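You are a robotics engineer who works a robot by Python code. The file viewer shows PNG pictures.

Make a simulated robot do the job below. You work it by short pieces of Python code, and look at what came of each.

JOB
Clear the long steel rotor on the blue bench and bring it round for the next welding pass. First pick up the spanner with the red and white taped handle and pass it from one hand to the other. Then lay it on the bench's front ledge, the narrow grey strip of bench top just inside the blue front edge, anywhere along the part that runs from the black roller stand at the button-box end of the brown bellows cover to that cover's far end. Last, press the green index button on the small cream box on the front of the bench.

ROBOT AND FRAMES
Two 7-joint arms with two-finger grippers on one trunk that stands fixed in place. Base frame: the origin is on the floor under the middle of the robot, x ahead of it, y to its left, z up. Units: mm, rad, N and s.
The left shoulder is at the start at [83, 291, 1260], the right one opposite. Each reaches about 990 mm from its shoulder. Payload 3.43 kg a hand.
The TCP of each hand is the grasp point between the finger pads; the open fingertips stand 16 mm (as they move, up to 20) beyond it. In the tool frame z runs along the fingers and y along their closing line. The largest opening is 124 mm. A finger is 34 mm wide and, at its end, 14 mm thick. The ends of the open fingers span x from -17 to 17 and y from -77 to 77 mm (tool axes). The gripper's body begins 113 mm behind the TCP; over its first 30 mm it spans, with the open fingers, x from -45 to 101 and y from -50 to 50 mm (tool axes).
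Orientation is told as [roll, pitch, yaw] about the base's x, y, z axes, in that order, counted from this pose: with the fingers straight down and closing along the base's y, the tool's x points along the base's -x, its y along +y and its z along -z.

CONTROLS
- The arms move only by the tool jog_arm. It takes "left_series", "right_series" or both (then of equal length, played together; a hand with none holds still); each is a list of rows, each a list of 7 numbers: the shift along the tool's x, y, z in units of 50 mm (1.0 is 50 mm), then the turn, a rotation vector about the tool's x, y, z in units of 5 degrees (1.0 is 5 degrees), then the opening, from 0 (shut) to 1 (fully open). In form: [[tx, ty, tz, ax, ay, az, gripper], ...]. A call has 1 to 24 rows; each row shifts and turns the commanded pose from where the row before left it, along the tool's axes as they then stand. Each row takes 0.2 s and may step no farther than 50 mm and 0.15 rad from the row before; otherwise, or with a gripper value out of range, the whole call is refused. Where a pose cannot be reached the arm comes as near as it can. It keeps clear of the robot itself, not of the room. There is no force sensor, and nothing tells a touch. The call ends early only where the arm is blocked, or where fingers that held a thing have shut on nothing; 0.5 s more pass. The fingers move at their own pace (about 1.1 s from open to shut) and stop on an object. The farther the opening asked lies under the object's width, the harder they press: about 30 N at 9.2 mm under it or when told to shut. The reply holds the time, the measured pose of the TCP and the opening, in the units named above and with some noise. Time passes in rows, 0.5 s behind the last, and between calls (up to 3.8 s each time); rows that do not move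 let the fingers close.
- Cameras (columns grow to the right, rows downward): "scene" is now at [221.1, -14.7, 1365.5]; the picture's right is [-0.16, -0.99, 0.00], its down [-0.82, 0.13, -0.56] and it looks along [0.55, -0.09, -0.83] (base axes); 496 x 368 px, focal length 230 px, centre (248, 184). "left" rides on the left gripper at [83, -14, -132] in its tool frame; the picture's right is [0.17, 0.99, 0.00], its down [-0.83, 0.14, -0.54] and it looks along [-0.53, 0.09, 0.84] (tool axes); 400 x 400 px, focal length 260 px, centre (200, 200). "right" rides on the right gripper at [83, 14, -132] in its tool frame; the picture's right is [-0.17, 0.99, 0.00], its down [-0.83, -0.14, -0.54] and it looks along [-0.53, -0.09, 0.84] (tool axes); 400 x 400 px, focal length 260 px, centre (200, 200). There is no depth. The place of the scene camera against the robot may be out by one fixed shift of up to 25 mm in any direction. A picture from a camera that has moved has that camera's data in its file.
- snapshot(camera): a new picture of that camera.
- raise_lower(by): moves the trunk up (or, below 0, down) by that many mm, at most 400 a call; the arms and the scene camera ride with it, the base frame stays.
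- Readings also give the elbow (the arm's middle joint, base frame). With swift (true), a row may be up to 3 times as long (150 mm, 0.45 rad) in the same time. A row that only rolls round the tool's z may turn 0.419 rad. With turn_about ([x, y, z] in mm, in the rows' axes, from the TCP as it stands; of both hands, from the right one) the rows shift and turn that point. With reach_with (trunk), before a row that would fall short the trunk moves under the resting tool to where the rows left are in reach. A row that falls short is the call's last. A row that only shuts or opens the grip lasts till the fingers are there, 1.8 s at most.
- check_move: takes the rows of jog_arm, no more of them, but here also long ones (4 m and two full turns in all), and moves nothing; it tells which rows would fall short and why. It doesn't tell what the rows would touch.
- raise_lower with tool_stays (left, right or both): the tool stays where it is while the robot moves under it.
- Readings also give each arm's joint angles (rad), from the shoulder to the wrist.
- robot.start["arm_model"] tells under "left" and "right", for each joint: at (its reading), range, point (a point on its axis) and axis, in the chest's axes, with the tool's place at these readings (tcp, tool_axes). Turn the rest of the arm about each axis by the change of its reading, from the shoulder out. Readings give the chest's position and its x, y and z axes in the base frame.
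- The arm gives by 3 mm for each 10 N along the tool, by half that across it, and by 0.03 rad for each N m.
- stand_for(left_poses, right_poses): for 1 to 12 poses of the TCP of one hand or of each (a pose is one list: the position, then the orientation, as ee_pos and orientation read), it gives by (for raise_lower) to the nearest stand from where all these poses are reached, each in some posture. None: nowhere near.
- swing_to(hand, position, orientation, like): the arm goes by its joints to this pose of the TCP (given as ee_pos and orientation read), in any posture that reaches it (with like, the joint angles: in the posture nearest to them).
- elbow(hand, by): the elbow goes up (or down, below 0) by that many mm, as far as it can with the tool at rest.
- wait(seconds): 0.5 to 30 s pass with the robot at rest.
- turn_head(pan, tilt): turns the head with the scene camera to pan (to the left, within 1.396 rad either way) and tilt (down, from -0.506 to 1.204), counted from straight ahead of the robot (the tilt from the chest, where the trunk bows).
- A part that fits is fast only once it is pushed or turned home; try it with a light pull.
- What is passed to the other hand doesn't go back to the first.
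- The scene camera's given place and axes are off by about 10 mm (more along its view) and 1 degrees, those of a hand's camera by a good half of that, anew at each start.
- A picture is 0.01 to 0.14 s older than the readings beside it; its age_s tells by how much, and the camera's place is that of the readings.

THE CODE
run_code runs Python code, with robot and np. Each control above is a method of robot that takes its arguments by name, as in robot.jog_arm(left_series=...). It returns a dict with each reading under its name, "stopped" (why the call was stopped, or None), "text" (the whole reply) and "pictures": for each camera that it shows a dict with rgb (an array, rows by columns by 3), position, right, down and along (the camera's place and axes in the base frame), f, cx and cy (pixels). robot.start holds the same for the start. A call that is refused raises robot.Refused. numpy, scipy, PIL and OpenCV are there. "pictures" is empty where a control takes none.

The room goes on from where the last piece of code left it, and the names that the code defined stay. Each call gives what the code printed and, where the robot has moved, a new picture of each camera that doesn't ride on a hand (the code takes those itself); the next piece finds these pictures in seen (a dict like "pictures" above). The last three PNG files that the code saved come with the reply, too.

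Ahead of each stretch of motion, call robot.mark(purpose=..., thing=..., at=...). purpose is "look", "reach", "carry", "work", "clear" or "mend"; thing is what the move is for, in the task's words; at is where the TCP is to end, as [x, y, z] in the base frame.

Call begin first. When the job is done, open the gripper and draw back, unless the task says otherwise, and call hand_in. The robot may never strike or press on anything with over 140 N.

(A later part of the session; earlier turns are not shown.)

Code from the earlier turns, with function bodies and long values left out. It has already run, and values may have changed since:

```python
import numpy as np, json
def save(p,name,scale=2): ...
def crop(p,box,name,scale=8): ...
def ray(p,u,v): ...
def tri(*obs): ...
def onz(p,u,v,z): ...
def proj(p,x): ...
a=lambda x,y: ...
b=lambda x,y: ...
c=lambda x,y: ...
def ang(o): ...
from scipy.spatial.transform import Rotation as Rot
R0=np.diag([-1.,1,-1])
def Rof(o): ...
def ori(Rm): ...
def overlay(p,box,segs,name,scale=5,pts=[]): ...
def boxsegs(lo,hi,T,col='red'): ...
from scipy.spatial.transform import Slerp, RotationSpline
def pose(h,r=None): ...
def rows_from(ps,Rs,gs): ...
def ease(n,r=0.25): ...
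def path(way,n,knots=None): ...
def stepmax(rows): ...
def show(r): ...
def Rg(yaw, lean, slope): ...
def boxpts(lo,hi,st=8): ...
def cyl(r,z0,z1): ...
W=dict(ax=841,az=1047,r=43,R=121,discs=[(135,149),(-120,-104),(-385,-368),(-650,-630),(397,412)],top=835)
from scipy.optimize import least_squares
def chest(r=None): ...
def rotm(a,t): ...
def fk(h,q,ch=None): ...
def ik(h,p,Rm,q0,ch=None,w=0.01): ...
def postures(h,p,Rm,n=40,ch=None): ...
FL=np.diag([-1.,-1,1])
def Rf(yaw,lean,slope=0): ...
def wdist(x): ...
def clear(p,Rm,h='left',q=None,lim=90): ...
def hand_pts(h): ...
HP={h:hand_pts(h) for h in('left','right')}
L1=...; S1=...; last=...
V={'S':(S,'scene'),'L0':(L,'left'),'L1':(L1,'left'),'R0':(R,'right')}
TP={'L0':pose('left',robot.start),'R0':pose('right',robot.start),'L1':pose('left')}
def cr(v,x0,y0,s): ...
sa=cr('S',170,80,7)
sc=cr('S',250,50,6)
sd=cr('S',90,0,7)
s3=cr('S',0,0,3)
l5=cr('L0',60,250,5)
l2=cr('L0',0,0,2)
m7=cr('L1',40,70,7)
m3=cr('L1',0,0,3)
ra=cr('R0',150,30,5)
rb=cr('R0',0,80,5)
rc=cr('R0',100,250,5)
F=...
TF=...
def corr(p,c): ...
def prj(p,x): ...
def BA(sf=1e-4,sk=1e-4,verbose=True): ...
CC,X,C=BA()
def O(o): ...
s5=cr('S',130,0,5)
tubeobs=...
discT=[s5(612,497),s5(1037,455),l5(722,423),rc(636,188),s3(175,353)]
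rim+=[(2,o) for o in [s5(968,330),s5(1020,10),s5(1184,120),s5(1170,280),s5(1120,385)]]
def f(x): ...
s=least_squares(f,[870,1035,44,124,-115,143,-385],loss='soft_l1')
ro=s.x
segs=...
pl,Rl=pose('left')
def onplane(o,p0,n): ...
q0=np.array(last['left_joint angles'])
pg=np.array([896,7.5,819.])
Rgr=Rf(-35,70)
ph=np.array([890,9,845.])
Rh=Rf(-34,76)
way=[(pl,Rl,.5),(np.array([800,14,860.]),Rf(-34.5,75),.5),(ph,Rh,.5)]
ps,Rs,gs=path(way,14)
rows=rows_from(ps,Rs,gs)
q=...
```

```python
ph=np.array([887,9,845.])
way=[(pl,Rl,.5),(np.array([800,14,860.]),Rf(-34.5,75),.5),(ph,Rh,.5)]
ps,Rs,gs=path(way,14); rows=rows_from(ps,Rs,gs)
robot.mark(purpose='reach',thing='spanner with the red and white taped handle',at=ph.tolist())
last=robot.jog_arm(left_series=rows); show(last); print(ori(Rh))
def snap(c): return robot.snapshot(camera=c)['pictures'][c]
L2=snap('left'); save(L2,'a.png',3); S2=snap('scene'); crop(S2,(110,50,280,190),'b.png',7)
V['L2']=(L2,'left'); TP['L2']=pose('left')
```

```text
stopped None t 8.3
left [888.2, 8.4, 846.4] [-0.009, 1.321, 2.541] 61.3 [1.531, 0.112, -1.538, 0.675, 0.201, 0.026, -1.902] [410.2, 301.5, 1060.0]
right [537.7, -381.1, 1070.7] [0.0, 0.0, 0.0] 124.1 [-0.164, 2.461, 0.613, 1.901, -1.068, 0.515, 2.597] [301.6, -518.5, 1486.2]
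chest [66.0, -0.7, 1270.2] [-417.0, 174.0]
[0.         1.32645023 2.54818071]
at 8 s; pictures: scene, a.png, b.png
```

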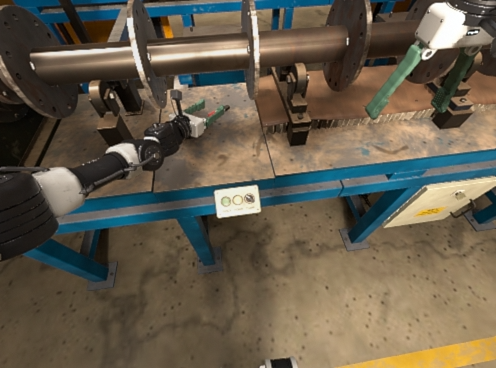

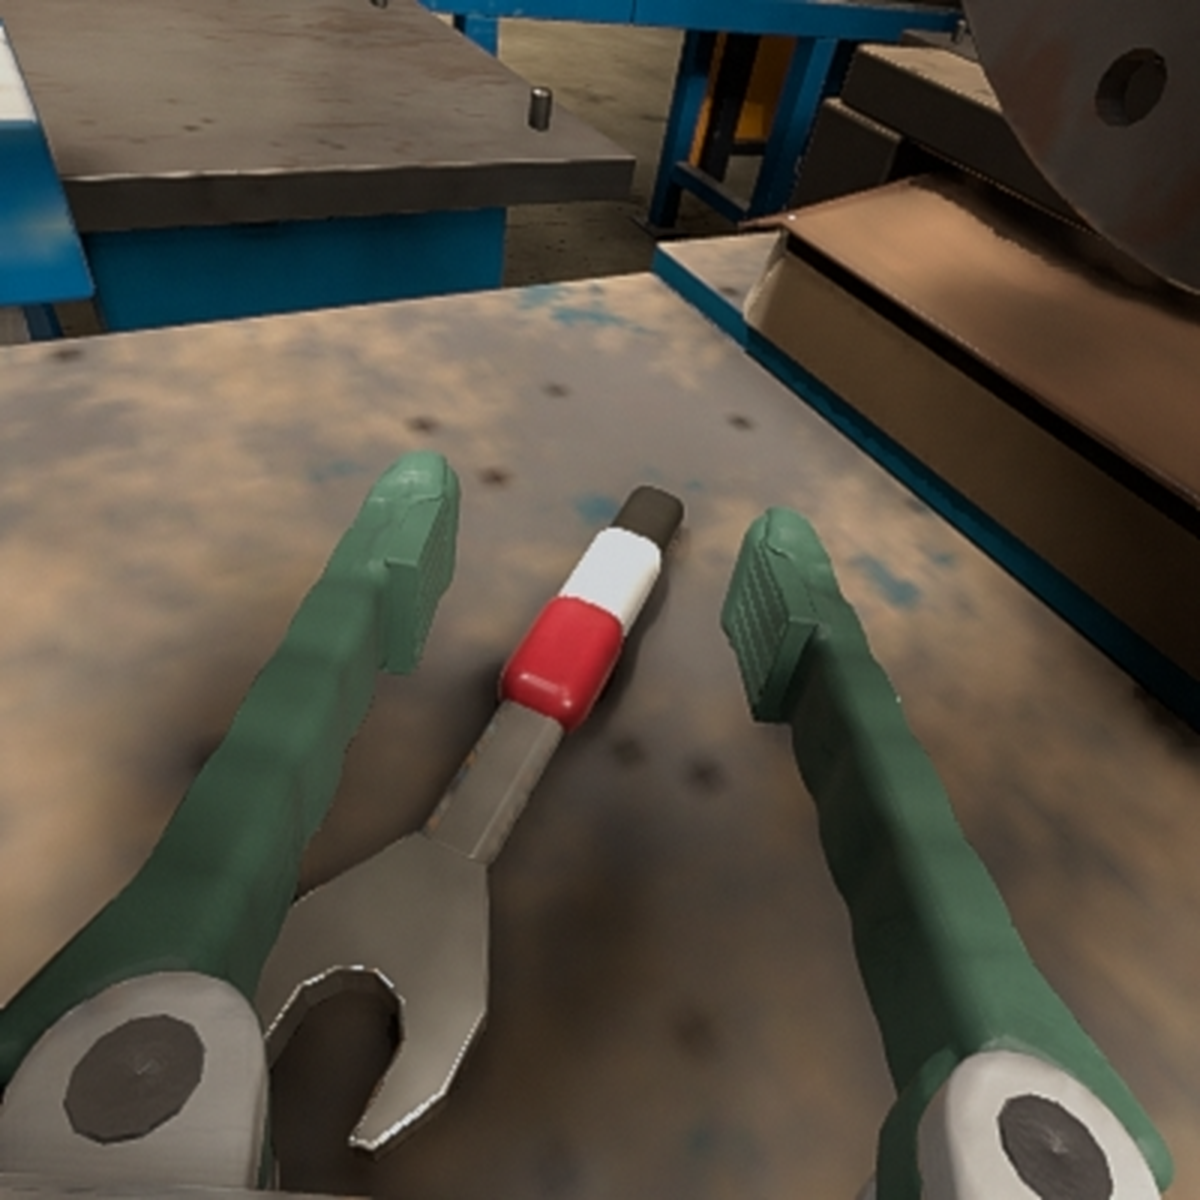

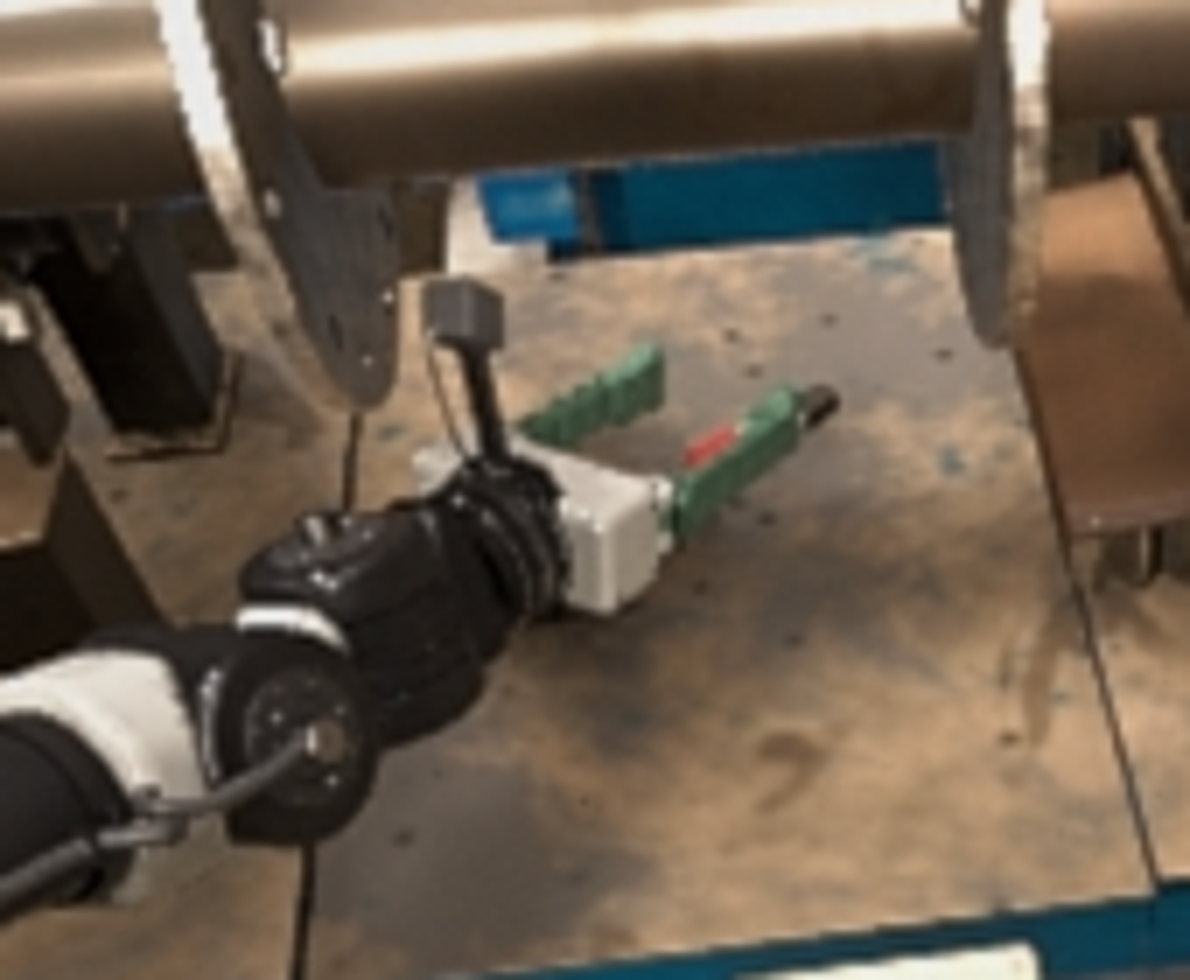

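```python
n3=cr('L2',0,0,3)
for k,o in dict(A=n3(739,422),B=n3(554,390),C=n3(494,477),D=n3(422,425),G=n3(67,355),blue=n3(888,580),I=n3(704,773),J=n3(626,751)).items(): F[k][1].append(o)
F['pin']=(None,[n3(541,90),m3(430,13)]); F['tcorner']=(None,[n3(635,158),m3(513,72)]); F['rear']=('r',[n3(657,243),m3(496,153)])
F['tip2']=(None,[n3(351,1140),m7(298,900),l5(577,186)]); F['sh1']=(None,[n3(420,832),m7(408,645)]); F['sh2']=(None,[n3(486,864),m7(470,688)])
F['M']=('l',[n3(692,1030),l5(447,133),sa(282,377)])
se=cr('S',110,50,7)
TF.append((TP['L2'],'piv',1,se(660,488)))
CC,X,C=BA(); print({k:X[k] for k in('tip2','sh1','sh2','green','yellow','sTL','sTR','sBL','sBR','seam')})
for z in (805,812):
    print(z,[ (n,onz(*O(o),z)[:2].tolist()) for n,o in dict(redL=n3(522,648),redR=n3(610,680),redtop=n3(565,640),rw=n3(590,603),wb=n3(633,533),end=n3(657,490),rn=n3(535,690)).items()])
print(tri(O(n3(590,603)),O(m7(645,408)),O(l5(366,284))),tri(O(n3(633,533)),O(m7(728,322)),O(l5(303,298))))
crop(L2,(140,150,250,300),'a.png',8)
```

```text
cost 68.3 planes [796.9 810.    4.7] [1.6 1.7 4.8] tool [  14.4   38.4 -104.8   13.8   55.3  -24.2]
scene [ 8.216 15.136  7.896  0.475 -0.429 -0.082  0.     0.   ]
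left [ 0.635  1.797 -2.988  0.02   0.043  0.107 -0.    -0.   ]
right [-8.478  1.894 -2.279  0.296 -0.711 -0.141 -0.    -0.   ]
[('bolt', 'R0', array([-0.1,  1.2])), ('sttop', 'S', array([1.1, 0.5])), ('foot1', 'S', array([ 0. , -1.5])), ('foot1b', 'L0', array([0.2, 1. ])), ('foot2', 'L0', array([-1. ,  0.4])), ('sh1', 'L1', array([-2.6,  0.5])), ('piv', -1, 'S', array([-1.1,  0.8])), ('padc', 1, 'S', array([ 2. , -0.8])), ('tip', 1, 'S', array([ 5.6, -4.5])), ('tip', -1, 'S', array([-0. , -3.9])), ('tip', -1, 'S', array([-1.8, -0.7])), ('piv', 1, 'S', array([-1.1, -0.5]))]
{'tip2': array([830. ,  83.2, 807.5]), 'sh1': array([872.9,  53.3, 808.8]), 'sh2': array([861.6,  44.3, 806.4]), 'green': array([546.2,  -6.3, 786.1]), 'yellow': array([546.9, -40.2, 784.6]), 'sTL': array([575.5,  14.3, 790.3]), 'sTR': array([574.7, -95.8, 791.3]), 'sBL': array([523. ,  14.6, 755.7]), 'sBR': array([521.5, -95. , 758.9]), 'seam': array([ 598. , -160.3,  809.3])}
805 [('redL', [909.6, 10.6]), ('redR', [891.2, -4.9]), ('redtop', [907.4, -0.9]), ('rw', [916.0, -13.9]), ('wb', [935.5, -41.1]), ('end', [950.0, -60.0]), ('rn', [896.5, 13.9])]
812 [('redL', [904.8, 13.8]), ('redR', [887.3, -1.1]), ('redtop', [902.7, 2.8]), ('rw', [911.0, -9.6]), ('wb', [929.6, -35.6]), ('end', [943.4, -53.7]), ('rn', [892.4, 16.9])]
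(array([910.3,  -8.8, 812.3]), [0.6, 0.1, 0.6]) (array([933.8, -38.6, 807.3]), [0.7, 1.3, 0.8])
at 8 s; pictures: a.png
```

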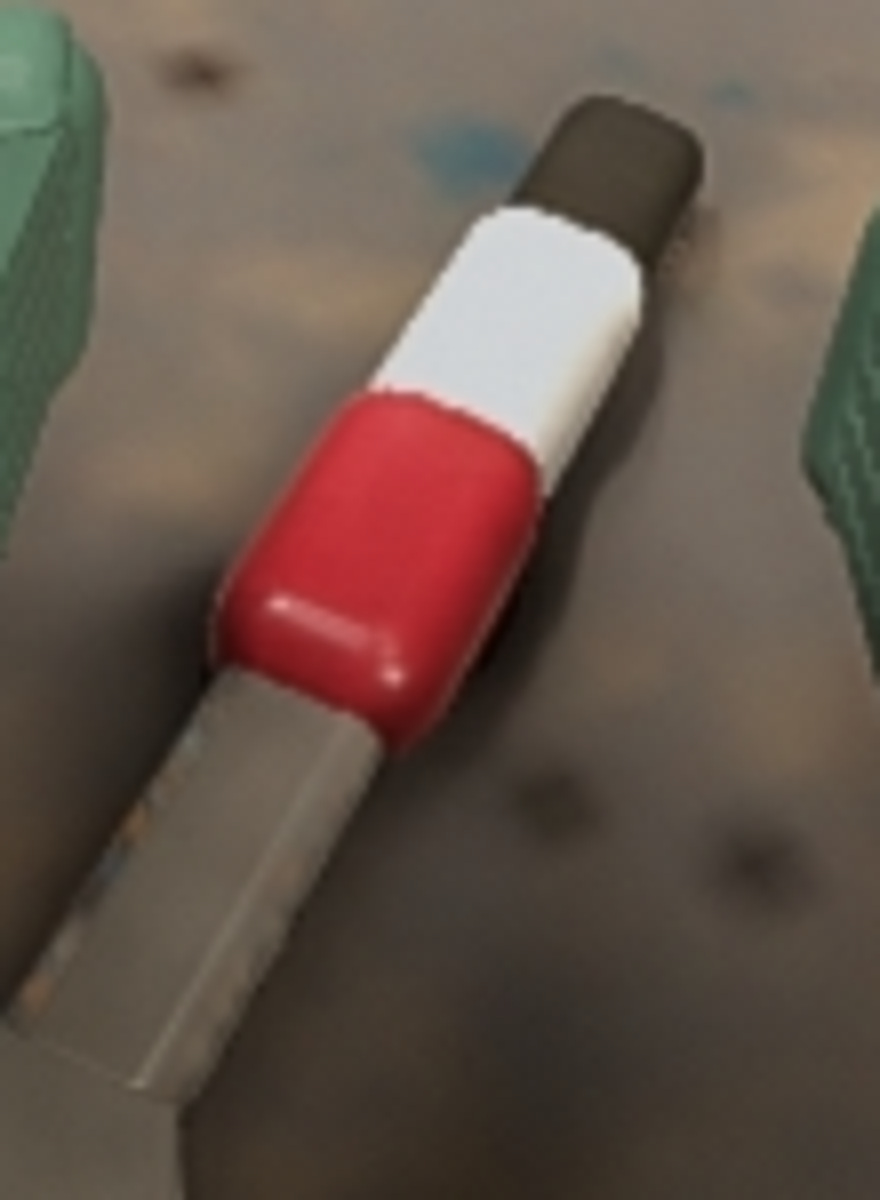

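```python
pl,Rl=pose('left'); pg=np.array([896.5,7,818.]); Rgr=Rf(-36,69.5); print(clear(pg,Rgr))
ps,Rs,gs=path([(pl,Rl,.5),(pg,Rgr,.42)],5); rows=rows_from(ps,Rs,gs)
rows+=[[0,0,0,0,0,0,.42],[0,0,0,0,0,0,0]]
robot.mark(purpose='reach',thing='spanner with the red and white taped handle',at=pg.tolist())
last=robot.jog_arm(left_series=rows); show(last); print(ori(Rgr))
L3=snap('left'); save(L3,'a.png',3); S3=snap('scene'); crop(S3,(110,50,280,190),'b.png',7)
TP['L3']=pose('left')
```

```text
{'tube': (26, 'cam'), 'bench': (18, 'motor'), 'disc': (19, 'body'), 'standL': (66, 'house')}
stopped None t 10.6
left [896.3, 7.5, 818.2] [0.021, 1.219, 2.54] 23.7 [1.559, 0.005, -1.55, 0.438, 0.08, 0.152, -1.871] [413.2, 262.3, 1066.1]
right [537.5, -381.1, 1070.8] [0.0, 0.0, 0.0] 124.1 [-0.164, 2.461, 0.613, 1.901, -1.068, 0.515, 2.597] [301.6, -518.5, 1486.2]
chest [65.8, -0.7, 1270.2] [-417.0, 174.0]
[0.         1.21300383 2.51327412]
at 11 s; pictures: scene, a.png, b.png
```

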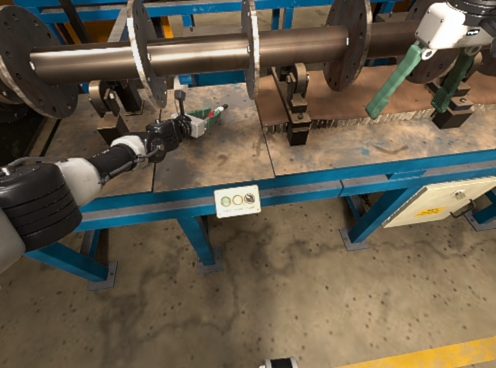

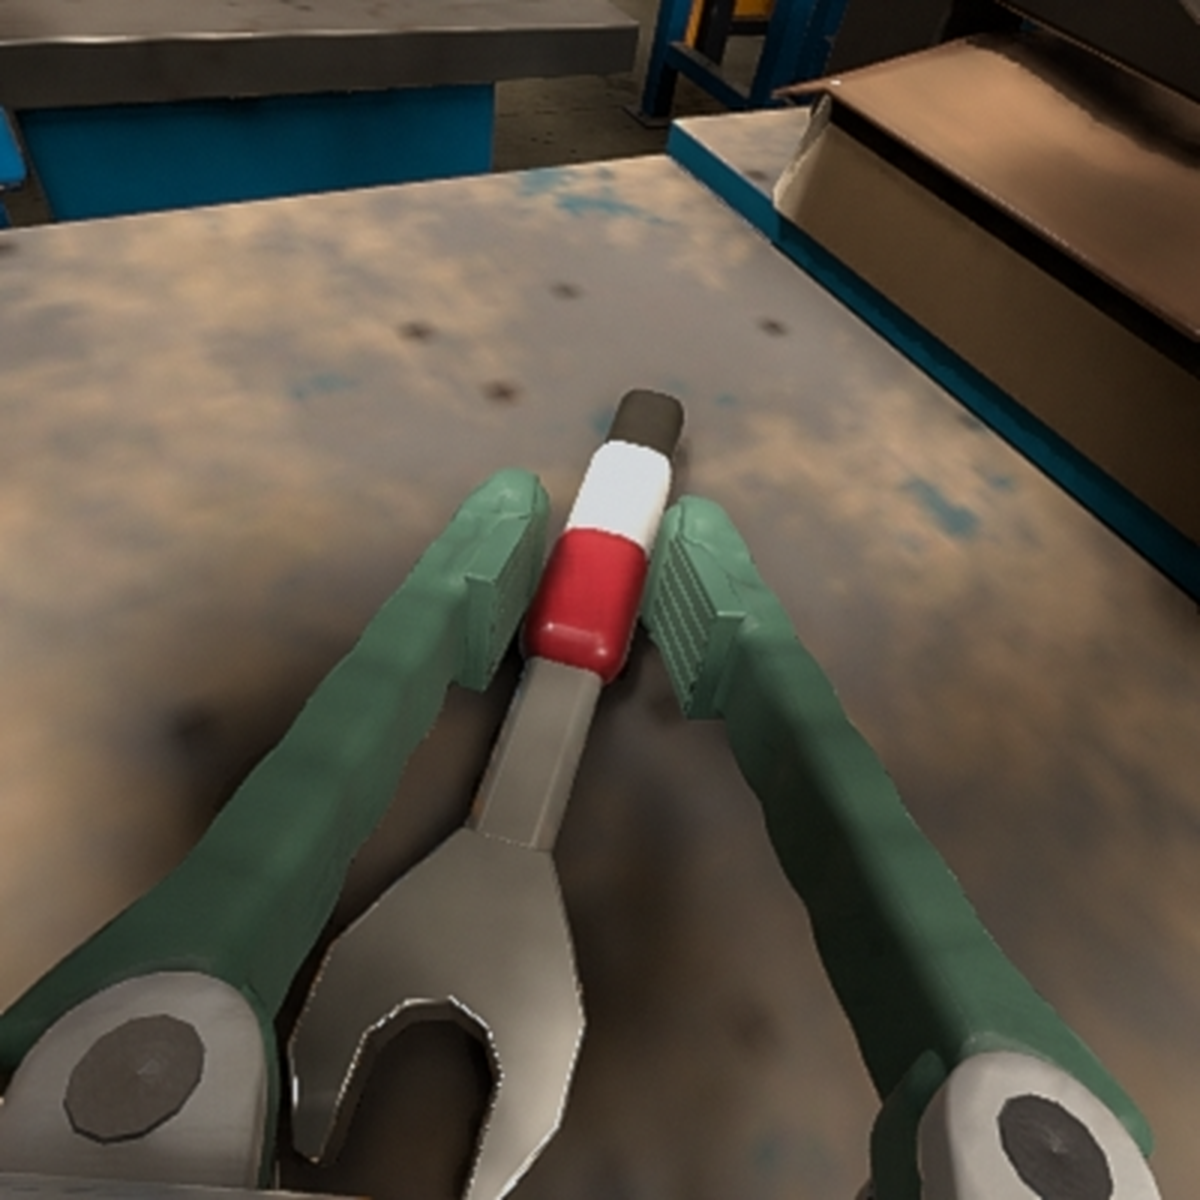

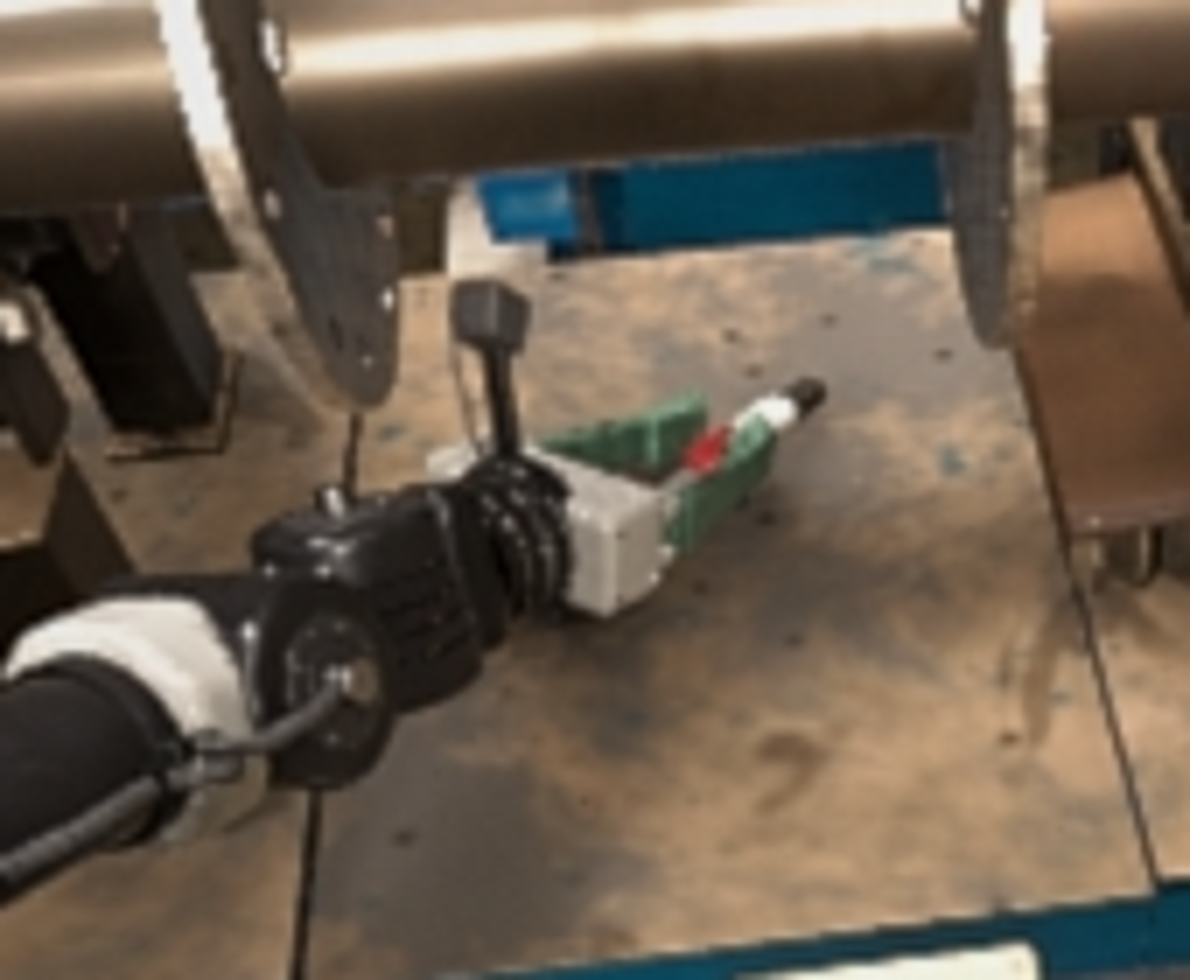

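```python
print('rail rear',tri(O(sc(545,783)),O(ra(250,506))),'front top',tri(O(sc(562,822)),O(ra(245,467))),'front bot',tri(O(sc(533,875)),O(ra(243,428))))
print('edge',[onz(*O(o),810).tolist() for o in (ra(1058,444),ra(500,532),ra(0,609),rb(500,398),rb(0,475),sc(800,678),sc(1470,592))])
print('bellows foot',[onz(*O(o),810).tolist() for o in (ra(575,958),ra(165,1008),rb(290,830))])
print('stand2',[onz(*O(o),810).tolist() for o in (rb(163,718),sc(1140,473),sc(1255,461))])
print('rail left',[onz(*O(o),700).tolist() for o in (l2(500,367),l2(498,387),s3(470,612),s3(470,632))])
C['L3']=corr(L3,CC['left']); k3=cr('L3',0,0,3)
e1=onz(*O(k3(656,394)),811); e0=onz(*O(k3(432,1000)),807); rw=onz(*O(k3(606,533)),812); wb=onz(*O(k3(636,445)),812)
pl,Rl=pose('left'); d=e1-e0; print(e0,e1,rw,wb,np.degrees(np.arctan2(d[1],d[0])))
d[2]=0; d/=np.linalg.norm(d)
Rs_l=Rl.T@np.array([d,np.cross([0,0,1],d),[0,0,1]]).T; ps_l=Rl.T@(rw-[0,0,7.5]-pl); print(Rs_l.round(3),ps_l)
from scipy.spatial import cKDTree
def Rz(a): return Rot.from_euler('z',a,degrees=True).as_matrix()
def Ry(a): return Rot.from_euler('y',a,degrees=True).as_matrix()
def handgap(pl,Rl,pr,Rr):
    out=[]
    for k,v in HP['left'].items():
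        t=cKDTree(pl+v@Rl.T)
        for k2,v2 in HP['right'].items(): out.append((round(t.query(pr+v2@Rr.T)[0].min()),k,k2))
    return sorted(out)[:2]
qr0=np.array(last['right_joint angles']); ql0=np.array(last['left_joint angles'])
for hd in(-55,-70,-85):
  for pos in ([600,-150,940],[560,-180,950],[620,-100,930]):
    Rs_=Rz(hd); pos=np.array(pos,float); RL=Rs_@Rs_l.T; pL=pos-RL@ps_l
    RR=Rs_@Ry(8)@R0; pR=pos+Rs_@[24,0,8]
    ql,e=ik('left',pL,RL,ql0); qr,e2=ik('right',pR,RR,qr0-[0,0,0,0,0,0,1.2])
    print(hd,pos,ql.round(2),round(e,3),qr.round(2),round(e2,3),handgap(pL,RL,pR,RR),clear(pL,RL,q=ql),clear(pR,RR,'right',q=qr))
RP=Rz(-90)@Ry(8)@R0; pP=np.array([645,-500,828.]); qr,e=ik('right',pP,RP,qr); print(qr.round(2),e,clear(pP,RP,'right',q=qr))
```

```text
rail rear (array([ 613.7, -406.6,  701. ]), [5.0, 5.0]) front top (array([ 596.1, -408.9,  692.8]), [0.0, 0.0]) front bot (array([ 595.5, -410.5,  635.5]), [0.0, 0.0])
edge [[596.9, -161.5, 810.0], [596.3, -326.8, 810.0], [595.2, -487.1, 810.0], [594.8, -572.0, 810.0], [593.5, -752.2, 810.0], [592.3, -491.8, 810.0], [592.4, -867.6, 810.0]]
bellows foot [[766.5, -310.1, 810.0], [765.4, -468.2, 810.0], [761.5, -728.2, 810.0]]
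stand2 [[699.7, -750.3, 810.0], [703.0, -753.0, 810.0], [701.8, -823.3, 810.0]]
rail left [[597.4, 210.4, 700.0], [622.4, 215.0, 700.0], [622.6, 219.0, 700.0], [597.7, 217.3, 700.0]]
[846.9  66.8 807. ] [952.9 -50.2 811. ] [914.6  -8.6 812. ] [936.9 -32.3 812. ] -47.82396028924236
[[ 0.335  0.08   0.939]
 [ 0.212 -0.977  0.007]
 [ 0.918  0.196 -0.345]] [-4.52232123  2.33961452 27.49299574]
-55 [ 600. -150.  940.] [ 1.53  0.32 -1.64  1.91  0.22 -0.89 -2.07] 0.0 [-1.15  2.57  1.72  1.33 -1.47  0.24  3.  ] 0.888 [(41, 'cam', 'cam'), (68, 'cam', 'brk')] {} {'disc': (77, 'body')}
-55 [ 560. -180.  950.] [ 1.53  0.23 -1.71  1.95  0.36 -1.01 -2.15] 0.0 [-1.04  2.57  1.53  1.33 -1.47  0.4   3.  ] 0.878 [(41, 'cam', 'cam'), (68, 'cam', 'brk')] {} {}
-55 [ 620. -100.  930.] [ 1.52  0.44 -1.62  1.93  0.18 -0.79 -2.05] 0.0 [-1.15  2.57  1.68  1.38 -1.33  0.24  3.  ] 1.123 [(41, 'cam', 'cam'), (68, 'cam', 'brk')] {} {'disc': (47, 'body')}
-70 [ 600. -150.  940.] [ 1.62  0.41 -1.62  1.85 -0.03 -0.52 -1.93] 0.0 [-1.15  2.57  1.69  1.2  -1.47  0.35  3.  ] 1.223 [(41, 'cam', 'cam'), (68, 'cam', 'brk')] {} {'disc': (77, 'j56')}
-70 [ 560. -180.  950.] [ 1.6   0.35 -1.63  1.92 -0.01 -0.65 -1.95] 0.0 [-1.05  2.57  1.5   1.2  -1.47  0.51  3.  ] 1.237 [(41, 'cam', 'cam'), (68, 'cam', 'brk')] {} {'disc': (74, 'j56')}
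-70 [ 620. -100.  930.] [ 1.62  0.52 -1.63  1.85 -0.03 -0.41 -1.94] 0.0 [-1.15  2.57  1.69  1.26 -1.37  0.33  3.  ] 1.439 [(41, 'cam', 'cam'), (68, 'cam', 'brk')] {} {'disc': (55, 'body')}
-85 [ 600. -150.  940.] [ 1.71  0.43 -1.65  1.71 -0.14 -0.11 -1.92] 0.0 [-1.15  2.57  1.65  1.08 -1.47  0.47  3.  ] 1.586 [(41, 'cam', 'cam'), (68, 'cam', 'brk')] {} {'disc': (47, 'j56')}
-85 [ 560. -180.  950.] [ 1.7   0.39 -1.65  1.8  -0.14 -0.25 -1.91] 0.0 [-1.07  2.57  1.46  1.08 -1.47  0.64  3.  ] 1.604 [(41, 'cam', 'cam'), (68, 'cam', 'brk')] {} {'disc': (44, 'j56')}
-85 [ 620. -100.  930.] [ 1.71  0.52 -1.66  1.69 -0.13 -0.   -1.94] 0.0 [-1.15  2.57  1.69  1.14 -1.43  0.44  3.  ] 1.792 [(41, 'cam', 'cam'), (68, 'cam', 'brk')] {} {'disc': (62, 'j56')}
[-1.15  2.57  1.25  0.5  -1.41  0.47  3.  ] 0.2989369295403888 {'bench': (89, 'fing'), 'disc': (68, 'cam'), 'bellows': (63, 'fing'), 'ledge': (76, 'fing')}
at 11 s; pictures: none, as the robot has not moved
```

```python
for hd in(-55,-70,-85):
  for pos in ([600,-150,930],[570,-190,930],[620,-100,920]):
    Rs_=Rz(hd); pos=np.array(pos,float); RL=Rs_@Rs_l.T; pL=pos-RL@ps_l
    RR=Rs_@Ry(4)@R0@FL; pR=pos+Rs_@[24,0,8]
    ql,e=ik('left',pL,RL,ql0); qr,e2=ik('right',pR,RR,qr0-[0,0,0,0,0,0,1.2])
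    print(hd,pos,ql.round(2),round(e,3),qr.round(2),round(e2,3),handgap(pL,RL,pR,RR),clear(pL,RL,q=ql),clear(pR,RR,'right',q=qr))
for y in(-450,-500):
    RP=Rz(-90)@Ry(4)@R0@FL; pP=np.array([645,y,828.]); qr,e=ik('right',pP,RP,qr); print(qr.round(2),e,clear(pP,RP,'right',q=qr))
pr,Rr=pose('right')
Rs_=Rz(-65); pos=np.array([590,-160,930.]); RR=Rs_@Ry(4)@R0@FL; pR=pos+Rs_@[24,0,8]
rows=rows_from([pr,pR+[0,0,70],pR,pR+Rs_@[120,0,0],pP+[0,0,50],pP],[Rr,RR,RR,RR,RP,RP],[1,.5,.5,.5,.5,.5]); print(robot.check_move(right_series=rows)['text'])
```

```text
-55 [ 600. -150.  930.] [ 1.51  0.31 -1.65  1.89  0.25 -0.87 -2.1 ] 0.0 [-1.04  2.57  1.55  1.65 -1.36  0.05  0.48] 0.388 [(85, 'fing', 'fing'), (90, 'cam', 'motor')] {} {'disc': (77, 'body')}
-55 [ 570. -190.  930.] [ 1.51  0.2  -1.72  1.87  0.36 -0.96 -2.16] 0.0 [-1.03  2.57  1.54  1.67 -1.47  0.07  0.49] 0.124 [(85, 'fing', 'fing'), (90, 'cam', 'motor')] {} {}
-55 [ 620. -100.  920.] [ 1.5   0.44 -1.63  1.91  0.21 -0.77 -2.07] 0.0 [-1.08  2.57  1.55  1.67 -1.22  0.01  0.49] 0.674 [(85, 'fing', 'fing'), (90, 'cam', 'motor')] {} {'disc': (50, 'body')}
-70 [ 600. -150.  930.] [ 1.6   0.41 -1.63  1.84 -0.01 -0.5  -1.95] 0.0 [-1.04  2.57  1.55  1.67 -1.36  0.04  0.75] 0.332 [(85, 'fing', 'fing'), (90, 'cam', 'motor')] {} {'disc': (88, 'fing')}
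-70 [ 570. -190.  930.] [ 1.58  0.32 -1.65  1.85  0.02 -0.61 -1.98] 0.0 [-1.02  2.57  1.53  1.69 -1.47  0.07  0.77] 0.068 [(85, 'fing', 'fing'), (90, 'cam', 'motor')] {} {}
-70 [ 620. -100.  920.] [ 1.6   0.52 -1.63  1.83 -0.01 -0.39 -1.96] 0.0 [-1.08  2.57  1.55  1.68 -1.23 -0.    0.76] 0.618 [(85, 'fing', 'fing'), (90, 'cam', 'motor')] {} {'disc': (57, 'body')}
-85 [ 600. -150.  930.] [ 1.7   0.43 -1.66  1.69 -0.13 -0.1  -1.93] 0.0 [-1.04  2.57  1.55  1.69 -1.37  0.03  1.03] 0.286 [(85, 'fing', 'fing'), (90, 'cam', 'motor')] {} {}
-85 [ 570. -190.  930.] [ 1.68  0.35 -1.67  1.72 -0.11 -0.21 -1.94] 0.0 [-1.01  2.57  1.52  1.72 -1.47  0.06  1.06] 0.023 [(85, 'fing', 'fing'), (90, 'cam', 'motor')] {} {}
-85 [ 620. -100.  920.] [ 1.7   0.52 -1.67  1.67 -0.12  0.01 -1.96] 0.0 [-1.08  2.57  1.55  1.7  -1.24 -0.01  1.04] 0.573 [(85, 'fing', 'fing'), (90, 'cam', 'motor')] {} {'disc': (69, 'fing')}
[-1.11  2.39  1.29  1.15 -1.23  0.15  0.42] 0.00010698106692446759 {'disc': (59, 'body'), 'bellows': (64, 'fing'), 'ledge': (77, 'fing')}
[-1.1   2.36  1.25  1.04 -1.22  0.21  0.3 ] 2.4812848125133287e-05 {'bellows': (64, 'fing'), 'ledge': (77, 'fing')}
right hand would fall short: row 1, 2, 3 (row 1: joint 2, 5 at its end (1 is at the shoulder); short by 60.0 mm and 0.541 rad; another posture of the arm reaches the last pose; with reach_with the robot looks for a place from which the rows are in reach)
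at 11 s; pictures: scene
```

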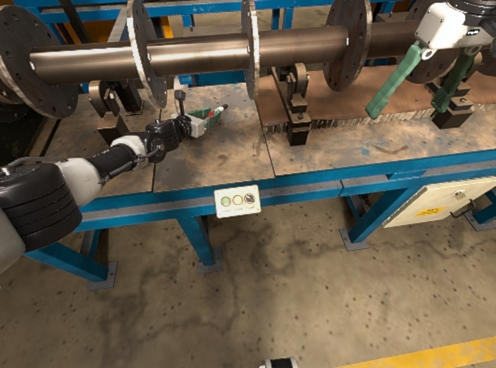

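```python
def setup(hd,pos,pitch=0,roll=0,lean=4):
    Rs_=Rz(hd)@Ry(-pitch)@Rot.from_euler('x',roll,degrees=True).as_matrix(); pos=np.array(pos,float); RL=Rs_@Rs_l.T; pL=pos-RL@ps_l
    RR=Rs_@Ry(lean)@R0@FL; pR=pos+Rs_@[24,0,8]; return pL,RL,pR,RR,Rs_
RP=Rz(-90)@Ry(4)@R0@FL; pP=np.array([645,-500,828.])
for hd,pos,pitch in[(-70,[560,-260,940],0),(-70,[560,-300,940],0),(-70,[540,-280,960],0),(-70,[580,-300,960],0),(-70,[560,-240,940],10),(-70,[560,-270,940],10),(-60,[580,-270,940],8),(-60,[580,-300,960],0)]:
    pL,RL,pR,RR,Rs_=setup(hd,pos,pitch)
    rows=rows_from([pr,pR-RR[:,2]*60,pR,pP+[0,0,50],pP],[Rr,RR,RR,RP,RP],[1,.5,.5,.5,.5])
    qr,e=ik('right',pR,RR,qr0-[0,0,0,0,0,0,1.8]); ql,e2=ik('left',pL,RL,ql0)
    print(hd,pos,pitch,qr.round(2),round(e,3),ql.round(2),clear(pL,RL,q=ql)); print('  R',robot.check_move(right_series=rows)['text'])
    rows=rows_from([pl,np.array([750,10,860.]),pL],[Rl,Rl,RL],[0,0,0]); print('  L',robot.check_move(left_series=rows)['text'])
```

```text
-70 [560, -260, 940] 0 [-0.58  2.57  0.84  1.8  -0.98  0.33  0.82] 0.0 [ 1.59  0.14 -1.64  1.74  0.   -0.67 -1.95] {}
  R every row is in reach
  L every row is in reach
-70 [560, -300, 940] 0 [-0.48  2.56  0.65  1.8  -0.86  0.38  0.78] 0.0 [ 1.58  0.04 -1.64  1.63 -0.   -0.67 -1.95] {}
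  R every row is in reach
  L every row is in reach
-70 [540, -280, 960] 0 [-0.43  2.56  0.69  1.89 -0.88  0.37  0.85] 0.0 [ 1.6   0.09 -1.63  1.76 -0.02 -0.75 -1.93] {}
  R every row is in reach
  L every row is in reach
-70 [580, -300, 960] 0 [-0.49  2.57  0.71  1.73 -0.93  0.43  0.73] 0.0 [ 1.63  0.03 -1.6   1.61 -0.08 -0.65 -1.89] {}
  R every row is in reach
  L every row is in reach
-70 [560, -240, 940] 10 [-0.86  2.57  1.33  1.8  -1.47  0.05  0.86] 0.04 [ 1.46  0.21 -1.66  1.74  0.28 -0.5  -2.17] {}
  R right hand would fall short: row 1, 2 (row 1: joint 2, 5 at its end (1 is at the shoulder); short by 20.0 mm and 0.244 rad; another posture of the arm reaches the last pose; with reach_with the robot looks for a place from which the rows are in reach)
  L every row is in reach
-70 [560, -270, 940] 10 [-0.7   2.57  1.08  1.82 -1.29  0.14  0.85] 0.0 [ 1.46  0.13 -1.67  1.67  0.29 -0.51 -2.16] {}
  R every row is in reach
  L every row is in reach
-60 [580, -270, 940] 8 [-0.73  2.57  1.11  1.72 -1.29  0.16  0.59] 0.0 [ 1.45  0.06 -1.69  1.64  0.42 -0.71 -2.22] {}
  R every row is in reach
  L every row is in reach
-60 [580, -300, 960] 0 [-0.52  2.57  0.75  1.69 -0.98  0.44  0.53] 0.0 [ 1.57 -0.03 -1.62  1.63  0.07 -0.89 -1.96] {}
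  R every row is in reach
  L every row is in reach
at 11 s; pictures: scene
```

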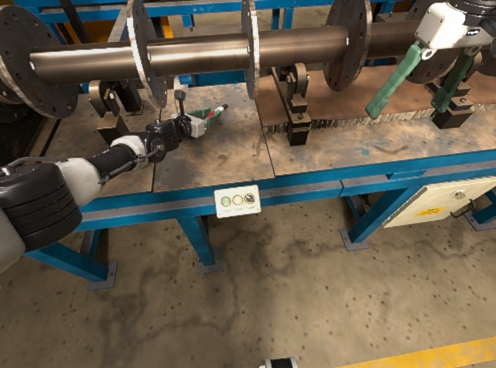

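```python
pl,Rl=pose('left')
Ra=Rf(-34.5,74)
way=[(pl,Rl,0),(np.array([882,7.5,842.]),Ra,0),(np.array([770,0,860.]),Rf(-37,72),0)]
ps,Rs,gs=path(way,11,knots=np.array([0,.27,1])); rows=rows_from(ps,Rs,gs); print(stepmax(rows))
for i in range(0,12): print(i,ps[i].round(),clear(ps[i],Rs[i],lim=40))
robot.mark(purpose='carry',thing='spanner with the red and white taped handle',at=ps[-1].tolist())
last=robot.jog_arm(left_series=rows); show(last)
L4=snap('left'); save(L4,'a.png',3); S4=snap('scene'); crop(S4,(110,50,280,190),'b.png',7)
TP['L4']=pose('left')
```

```text
(np.float64(22.1), np.float64(0.031))
0 [896.   8. 818.] {'tube': (27, 'cam'), 'bench': (18, 'motor'), 'disc': (21, 'body')}
1 [896.   8. 821.] {'tube': (26, 'cam'), 'bench': (19, 'motor'), 'disc': (20, 'body')}
2 [893.   8. 828.] {'tube': (24, 'cam'), 'bench': (24, 'motor'), 'disc': (18, 'body')}
3 [887.   8. 838.] {'tube': (26, 'cam'), 'bench': (31, 'motor'), 'disc': (17, 'body')}
4 [878.   7. 844.] {'tube': (31, 'cam'), 'bench': (35, 'motor'), 'disc': (19, 'body')}
5 [866.   7. 849.] {'tube': (37, 'cam'), 'disc': (21, 'body')}
6 [851.   6. 853.] {'disc': (25, 'body')}
7 [833.   5. 856.] {'disc': (30, 'cam')}
8 [811.   3. 858.] {'disc': (38, 'cam')}
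9 [789.   2. 860.] {}
10 [775.   0. 860.] {}
11 [770.  -0. 860.] {}
stopped None t 13.2
left [769.2, 1.0, 858.6] [-0.018, 1.26, 2.481] 23.4 [1.496, 0.401, -1.585, 1.36, 0.199, -0.335, -1.983] [386.6, 410.9, 1052.5]
right [537.8, -381.0, 1070.7] [0.0, 0.0, 0.0] 124.1 [-0.164, 2.461, 0.613, 1.901, -1.068, 0.515, 2.597] [301.6, -518.5, 1486.2]
chest [66.1, -0.6, 1270.2] [-417.0, 174.0]
at 13 s; pictures: scene, a.png, b.png
```

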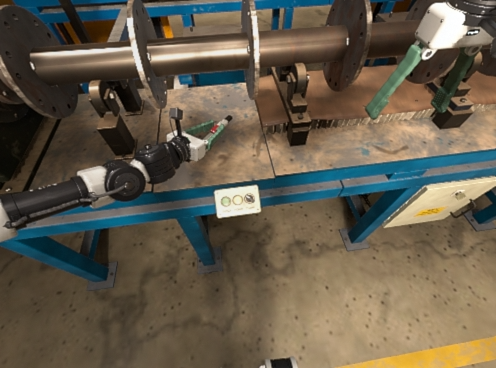

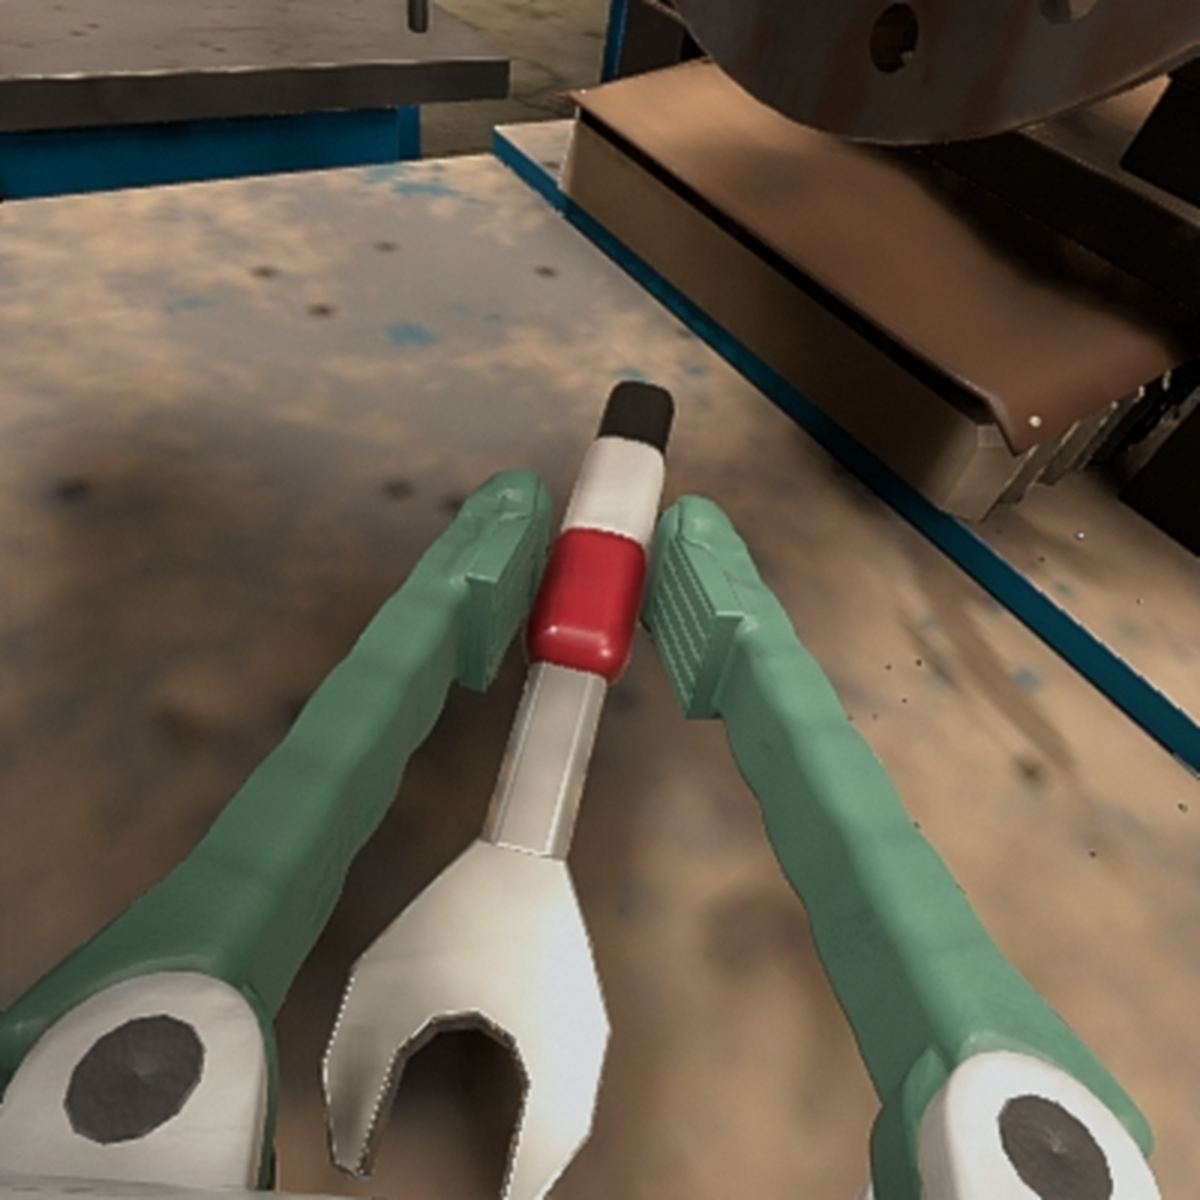

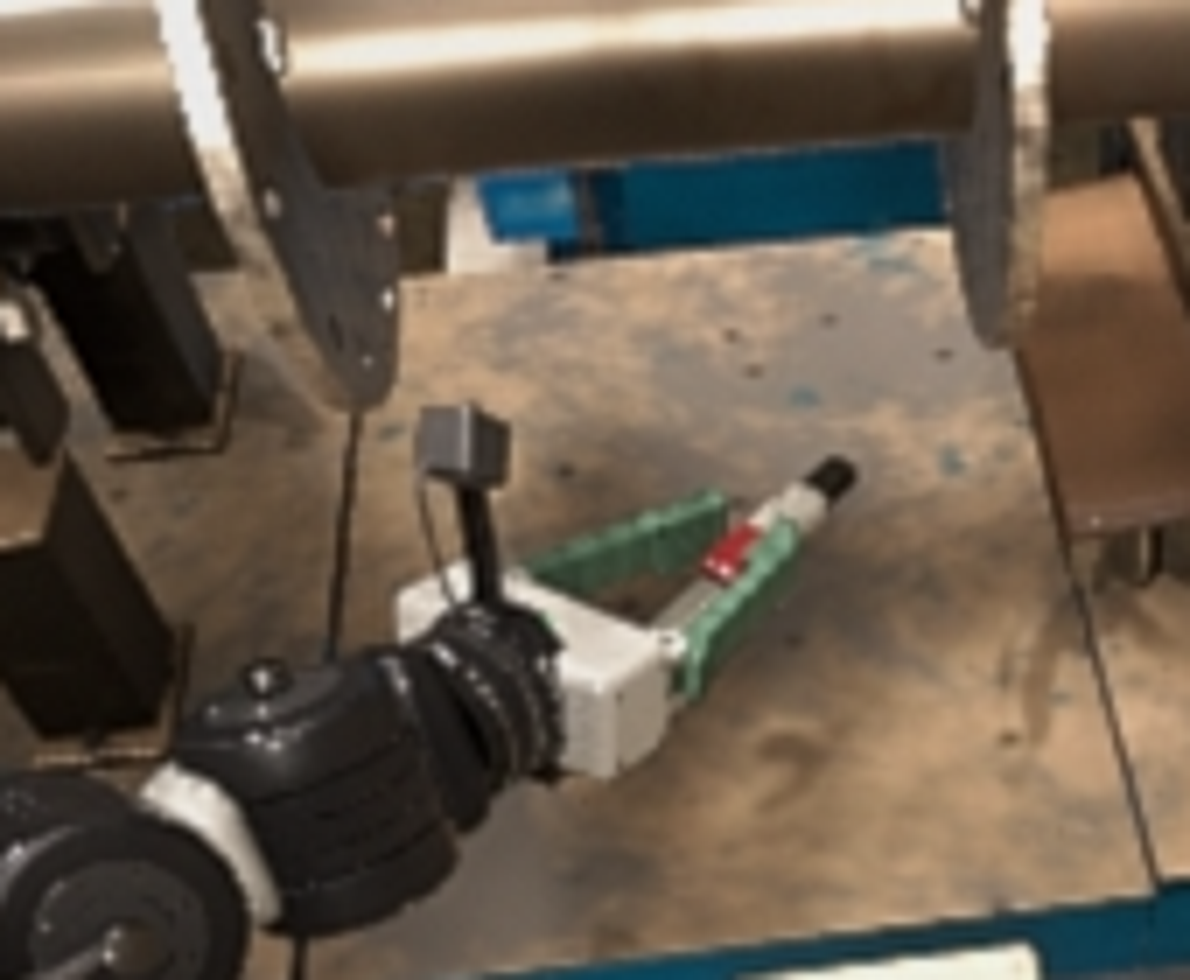

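```python
kp3=[(470,829,807.5),(552,850,807.5),(585,1020,807.5),(562,1123,807.5),(330,944,807.5),(290,1050,807.5),(318,1160,807.5),(447,998,807.5),(606,533,812),(636,445,812),(656,394,809)]
Wp=np.array([onz(*O(k3(u,v)),z) for u,v,z in kp3])
p3,R3=TP['L3']; SM=((Wp-p3)@R3-ps_l)@Rs_l; print(SM.round(1))
def fit_sp(obs,p_init,R_init,anchor=None):
    def f(x):
        Rm=R_init@Rot.from_rotvec(x[3:]/100).as_matrix(); p=p_init+R_init@x[:3]; r=[]
        for pt,(v,u,w) in obs:
            r+=list(prj(C[v],p+Rm@(SM[pt] if isinstance(pt,int) else np.array(pt)))-[u,w])
        if anchor is not None: r+=list((p+Rm@anchor-(p_init+R_init@anchor))/1.0)
        return r
    s=least_squares(f,np.zeros(6)); x=s.x; print('shift',x[:3].round(1),'turn deg',np.degrees(x[3:]/100).round(1),'res',np.abs(s.fun).max().round(1))
    return p_init+R_init@x[:3],R_init@Rot.from_rotvec(x[3:]/100).as_matrix()
C['L4']=corr(L4,CC['left']); k4=cr('L4',0,0,3); pl,Rl=pose('left')
obs=[(i,k4(*uv)) for i,uv in enumerate([(480,840),(567,860),(609,1030),(590,1132),(356,963),(322,1068),(360,1173),(476,1012),(604,532),(630,440),(645,385)])]
sp,sR=fit_sp(obs,pl+Rl@ps_l,Rl@Rs_l,np.array([-16,0,0.]))
ps_l=Rl.T@(sp-pl); Rs_l=Rl.T@sR
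HP['left']['sp']=ps_l+np.r_[boxpts((-60,-12,-8),(60,12,8)),boxpts((-125,-26,-4),(-65,26,4))]@Rs_l.T
pL,RL,pR,RR,Rs_=setup(-66,[615,-300,915]); print(pL,ori(RL),pR,ori(RR))
pRh=pR-RR[:,2]*55+Rs_[:,0]*5
pr,Rr=pose('right'); n=20
A=path([(pl,Rl,0),(np.array([655,-115,900.]),Slerp([0,1],Rot.from_matrix([Rl,RL]))(.4).as_matrix(),0),(pL,RL,0)],n); B=path([(pr,Rr,1),(pRh,RR,.5)],n)
rl,rr=rows_from(*A),rows_from(*B); print(stepmax(rl),stepmax(rr))
q=np.array(last['left_joint angles'])
for i in range(0,n+1,2):
    q,e=ik('left',A[0][i],A[1][i],q); print(i,A[0][i].round(),clear(A[0][i],A[1][i],q=q,lim=70),clear(B[0][i],B[1][i],'right',lim=70),handgap(A[0][i],A[1][i],B[0][i],B[1][i])[0])
print(robot.check_move(left_series=rl,right_series=rr)['text'])
```

```text
[[ -73.9    4.6    3. ]
 [ -72.9  -10.3    3. ]
 [ -97.1  -23.5    3. ]
 [-111.   -24.     3. ]
 [ -98.5   18.8    3. ]
 [-113.5   17.6    3. ]
 [-124.4    7.5    3. ]
 [-100.4   -1.7    3. ]
 [   0.     0.     7.5]
 [  32.5    0.6    7.5]
 [  59.2    0.6    4.5]]
shift [-0.6  1.4  0.1] turn deg [ 1.8 -2.3  2.8] res 2.0
[ 603.21952145 -279.8060994   929.643904  ] [0.08072438 1.17326384 2.22936125] [ 624.76167943 -321.92509098  923.        ] [ 0.         -0.06981317  1.98967535]
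(np.float64(23.6), np.float64(0.028)) (np.float64(9.3), np.float64(0.133))
0 [769.   1. 859.] {'bench': (34, 'sp'), 'disc': (59, 'cam')} {} (424, 'body', 'fing')
2 [761.  -4. 861.] {'bench': (37, 'sp'), 'disc': (66, 'cam')} {} (414, 'body', 'fing')
4 [738. -21. 869.] {'bench': (45, 'sp'), 'disc': (63, 'sp'), 'box': (66, 'motor')} {} (385, 'body', 'fing')
6 [705. -50. 880.] {'bench': (57, 'sp'), 'disc': (57, 'sp'), 'bellows': (40, 'sp'), 'box': (59, 'sp'), 'ledge': (66, 'sp')} {} (341, 'fing', 'fing')
8 [676. -82. 891.] {'bench': (69, 'sp'), 'disc': (67, 'sp'), 'bellows': (29, 'sp'), 'box': (66, 'sp'), 'ledge': (63, 'sp')} {} (297, 'fing', 'fing')
10 [ 653. -118.  901.] {'standR': (37, 'sp'), 'bellows': (46, 'sp')} {} (256, 'fing', 'fing')
12 [ 635. -157.  910.] {'standR': (10, 'sp'), 'bellows': (69, 'sp')} {} (209, 'sp', 'fing')
14 [ 620. -199.  918.] {'standR': (24, 'sp')} {} (159, 'sp', 'fing')
16 [ 609. -242.  925.] {'standR': (47, 'sp')} {} (130, 'sp', 'fing')
18 [ 604. -270.  928.] {'standR': (65, 'sp')} {} (104, 'cam', 'motor')
20 [ 603. -280.  930.] {} {} (95, 'cam', 'motor')
every row is in reach
at 13 s; pictures: scene
```

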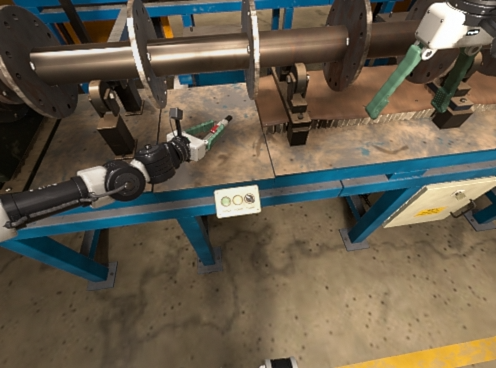

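```python
pL,RL,pR,RR,Rs_=setup(-66,[610,-300,915]); pRh=pR-RR[:,2]*55+Rs_[:,0]*5
A=path([(pl,Rl,0),(np.array([622,-105,905.]),Slerp([0,1],Rot.from_matrix([Rl,RL]))(.5).as_matrix(),0),(pL,RL,0)],n); B=path([(pr,Rr,1),(pRh,RR,.5)],n)
rl,rr=rows_from(*A),rows_from(*B); print(stepmax(rl),stepmax(rr))
m=min(min(v[0] for v in clear(A[0][i],A[1][i],lim=999).values()) for i in range(n+1)); ck=robot.check_move(left_series=rl,right_series=rr)['text']; print(m,ck)
if m>25 and ck.startswith('every'):
    robot.mark(purpose='carry',thing='spanner, to pass it from the left hand to the right',at=pL.tolist())
    last=robot.jog_arm(left_series=rl,right_series=rr); show(last)
    L5=snap('left'); save(L5,'a.png',3); R5=snap('right'); save(R5,'b.png',3); S5=snap('scene'); crop(S5,(250,50,420,200),'c.png',7)
    TP['L5']=pose('left'); TP['R5']=pose('right')
```

```text
(np.float64(27.0), np.float64(0.024)) (np.float64(9.1), np.float64(0.133))
34 every row is in reach
stopped None t 17.8
left [598.6, -279.8, 930.4] [0.089, 1.169, 2.236] 23.4 [1.58, 0.002, -1.578, 1.454, -0.105, -0.557, -1.901] [414.2, 259.3, 1072.0]
right [623.1, -330.6, 977.6] [0.0, -0.073, 1.991] 63.3 [-0.607, 2.553, 0.894, 1.532, -1.131, 0.443, 0.489] [394.0, -484.0, 1385.3]
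chest [66.0, -0.5, 1270.5] [-417.0, 174.0]
at 18 s; pictures: scene, a.png, b.png, c.png
```

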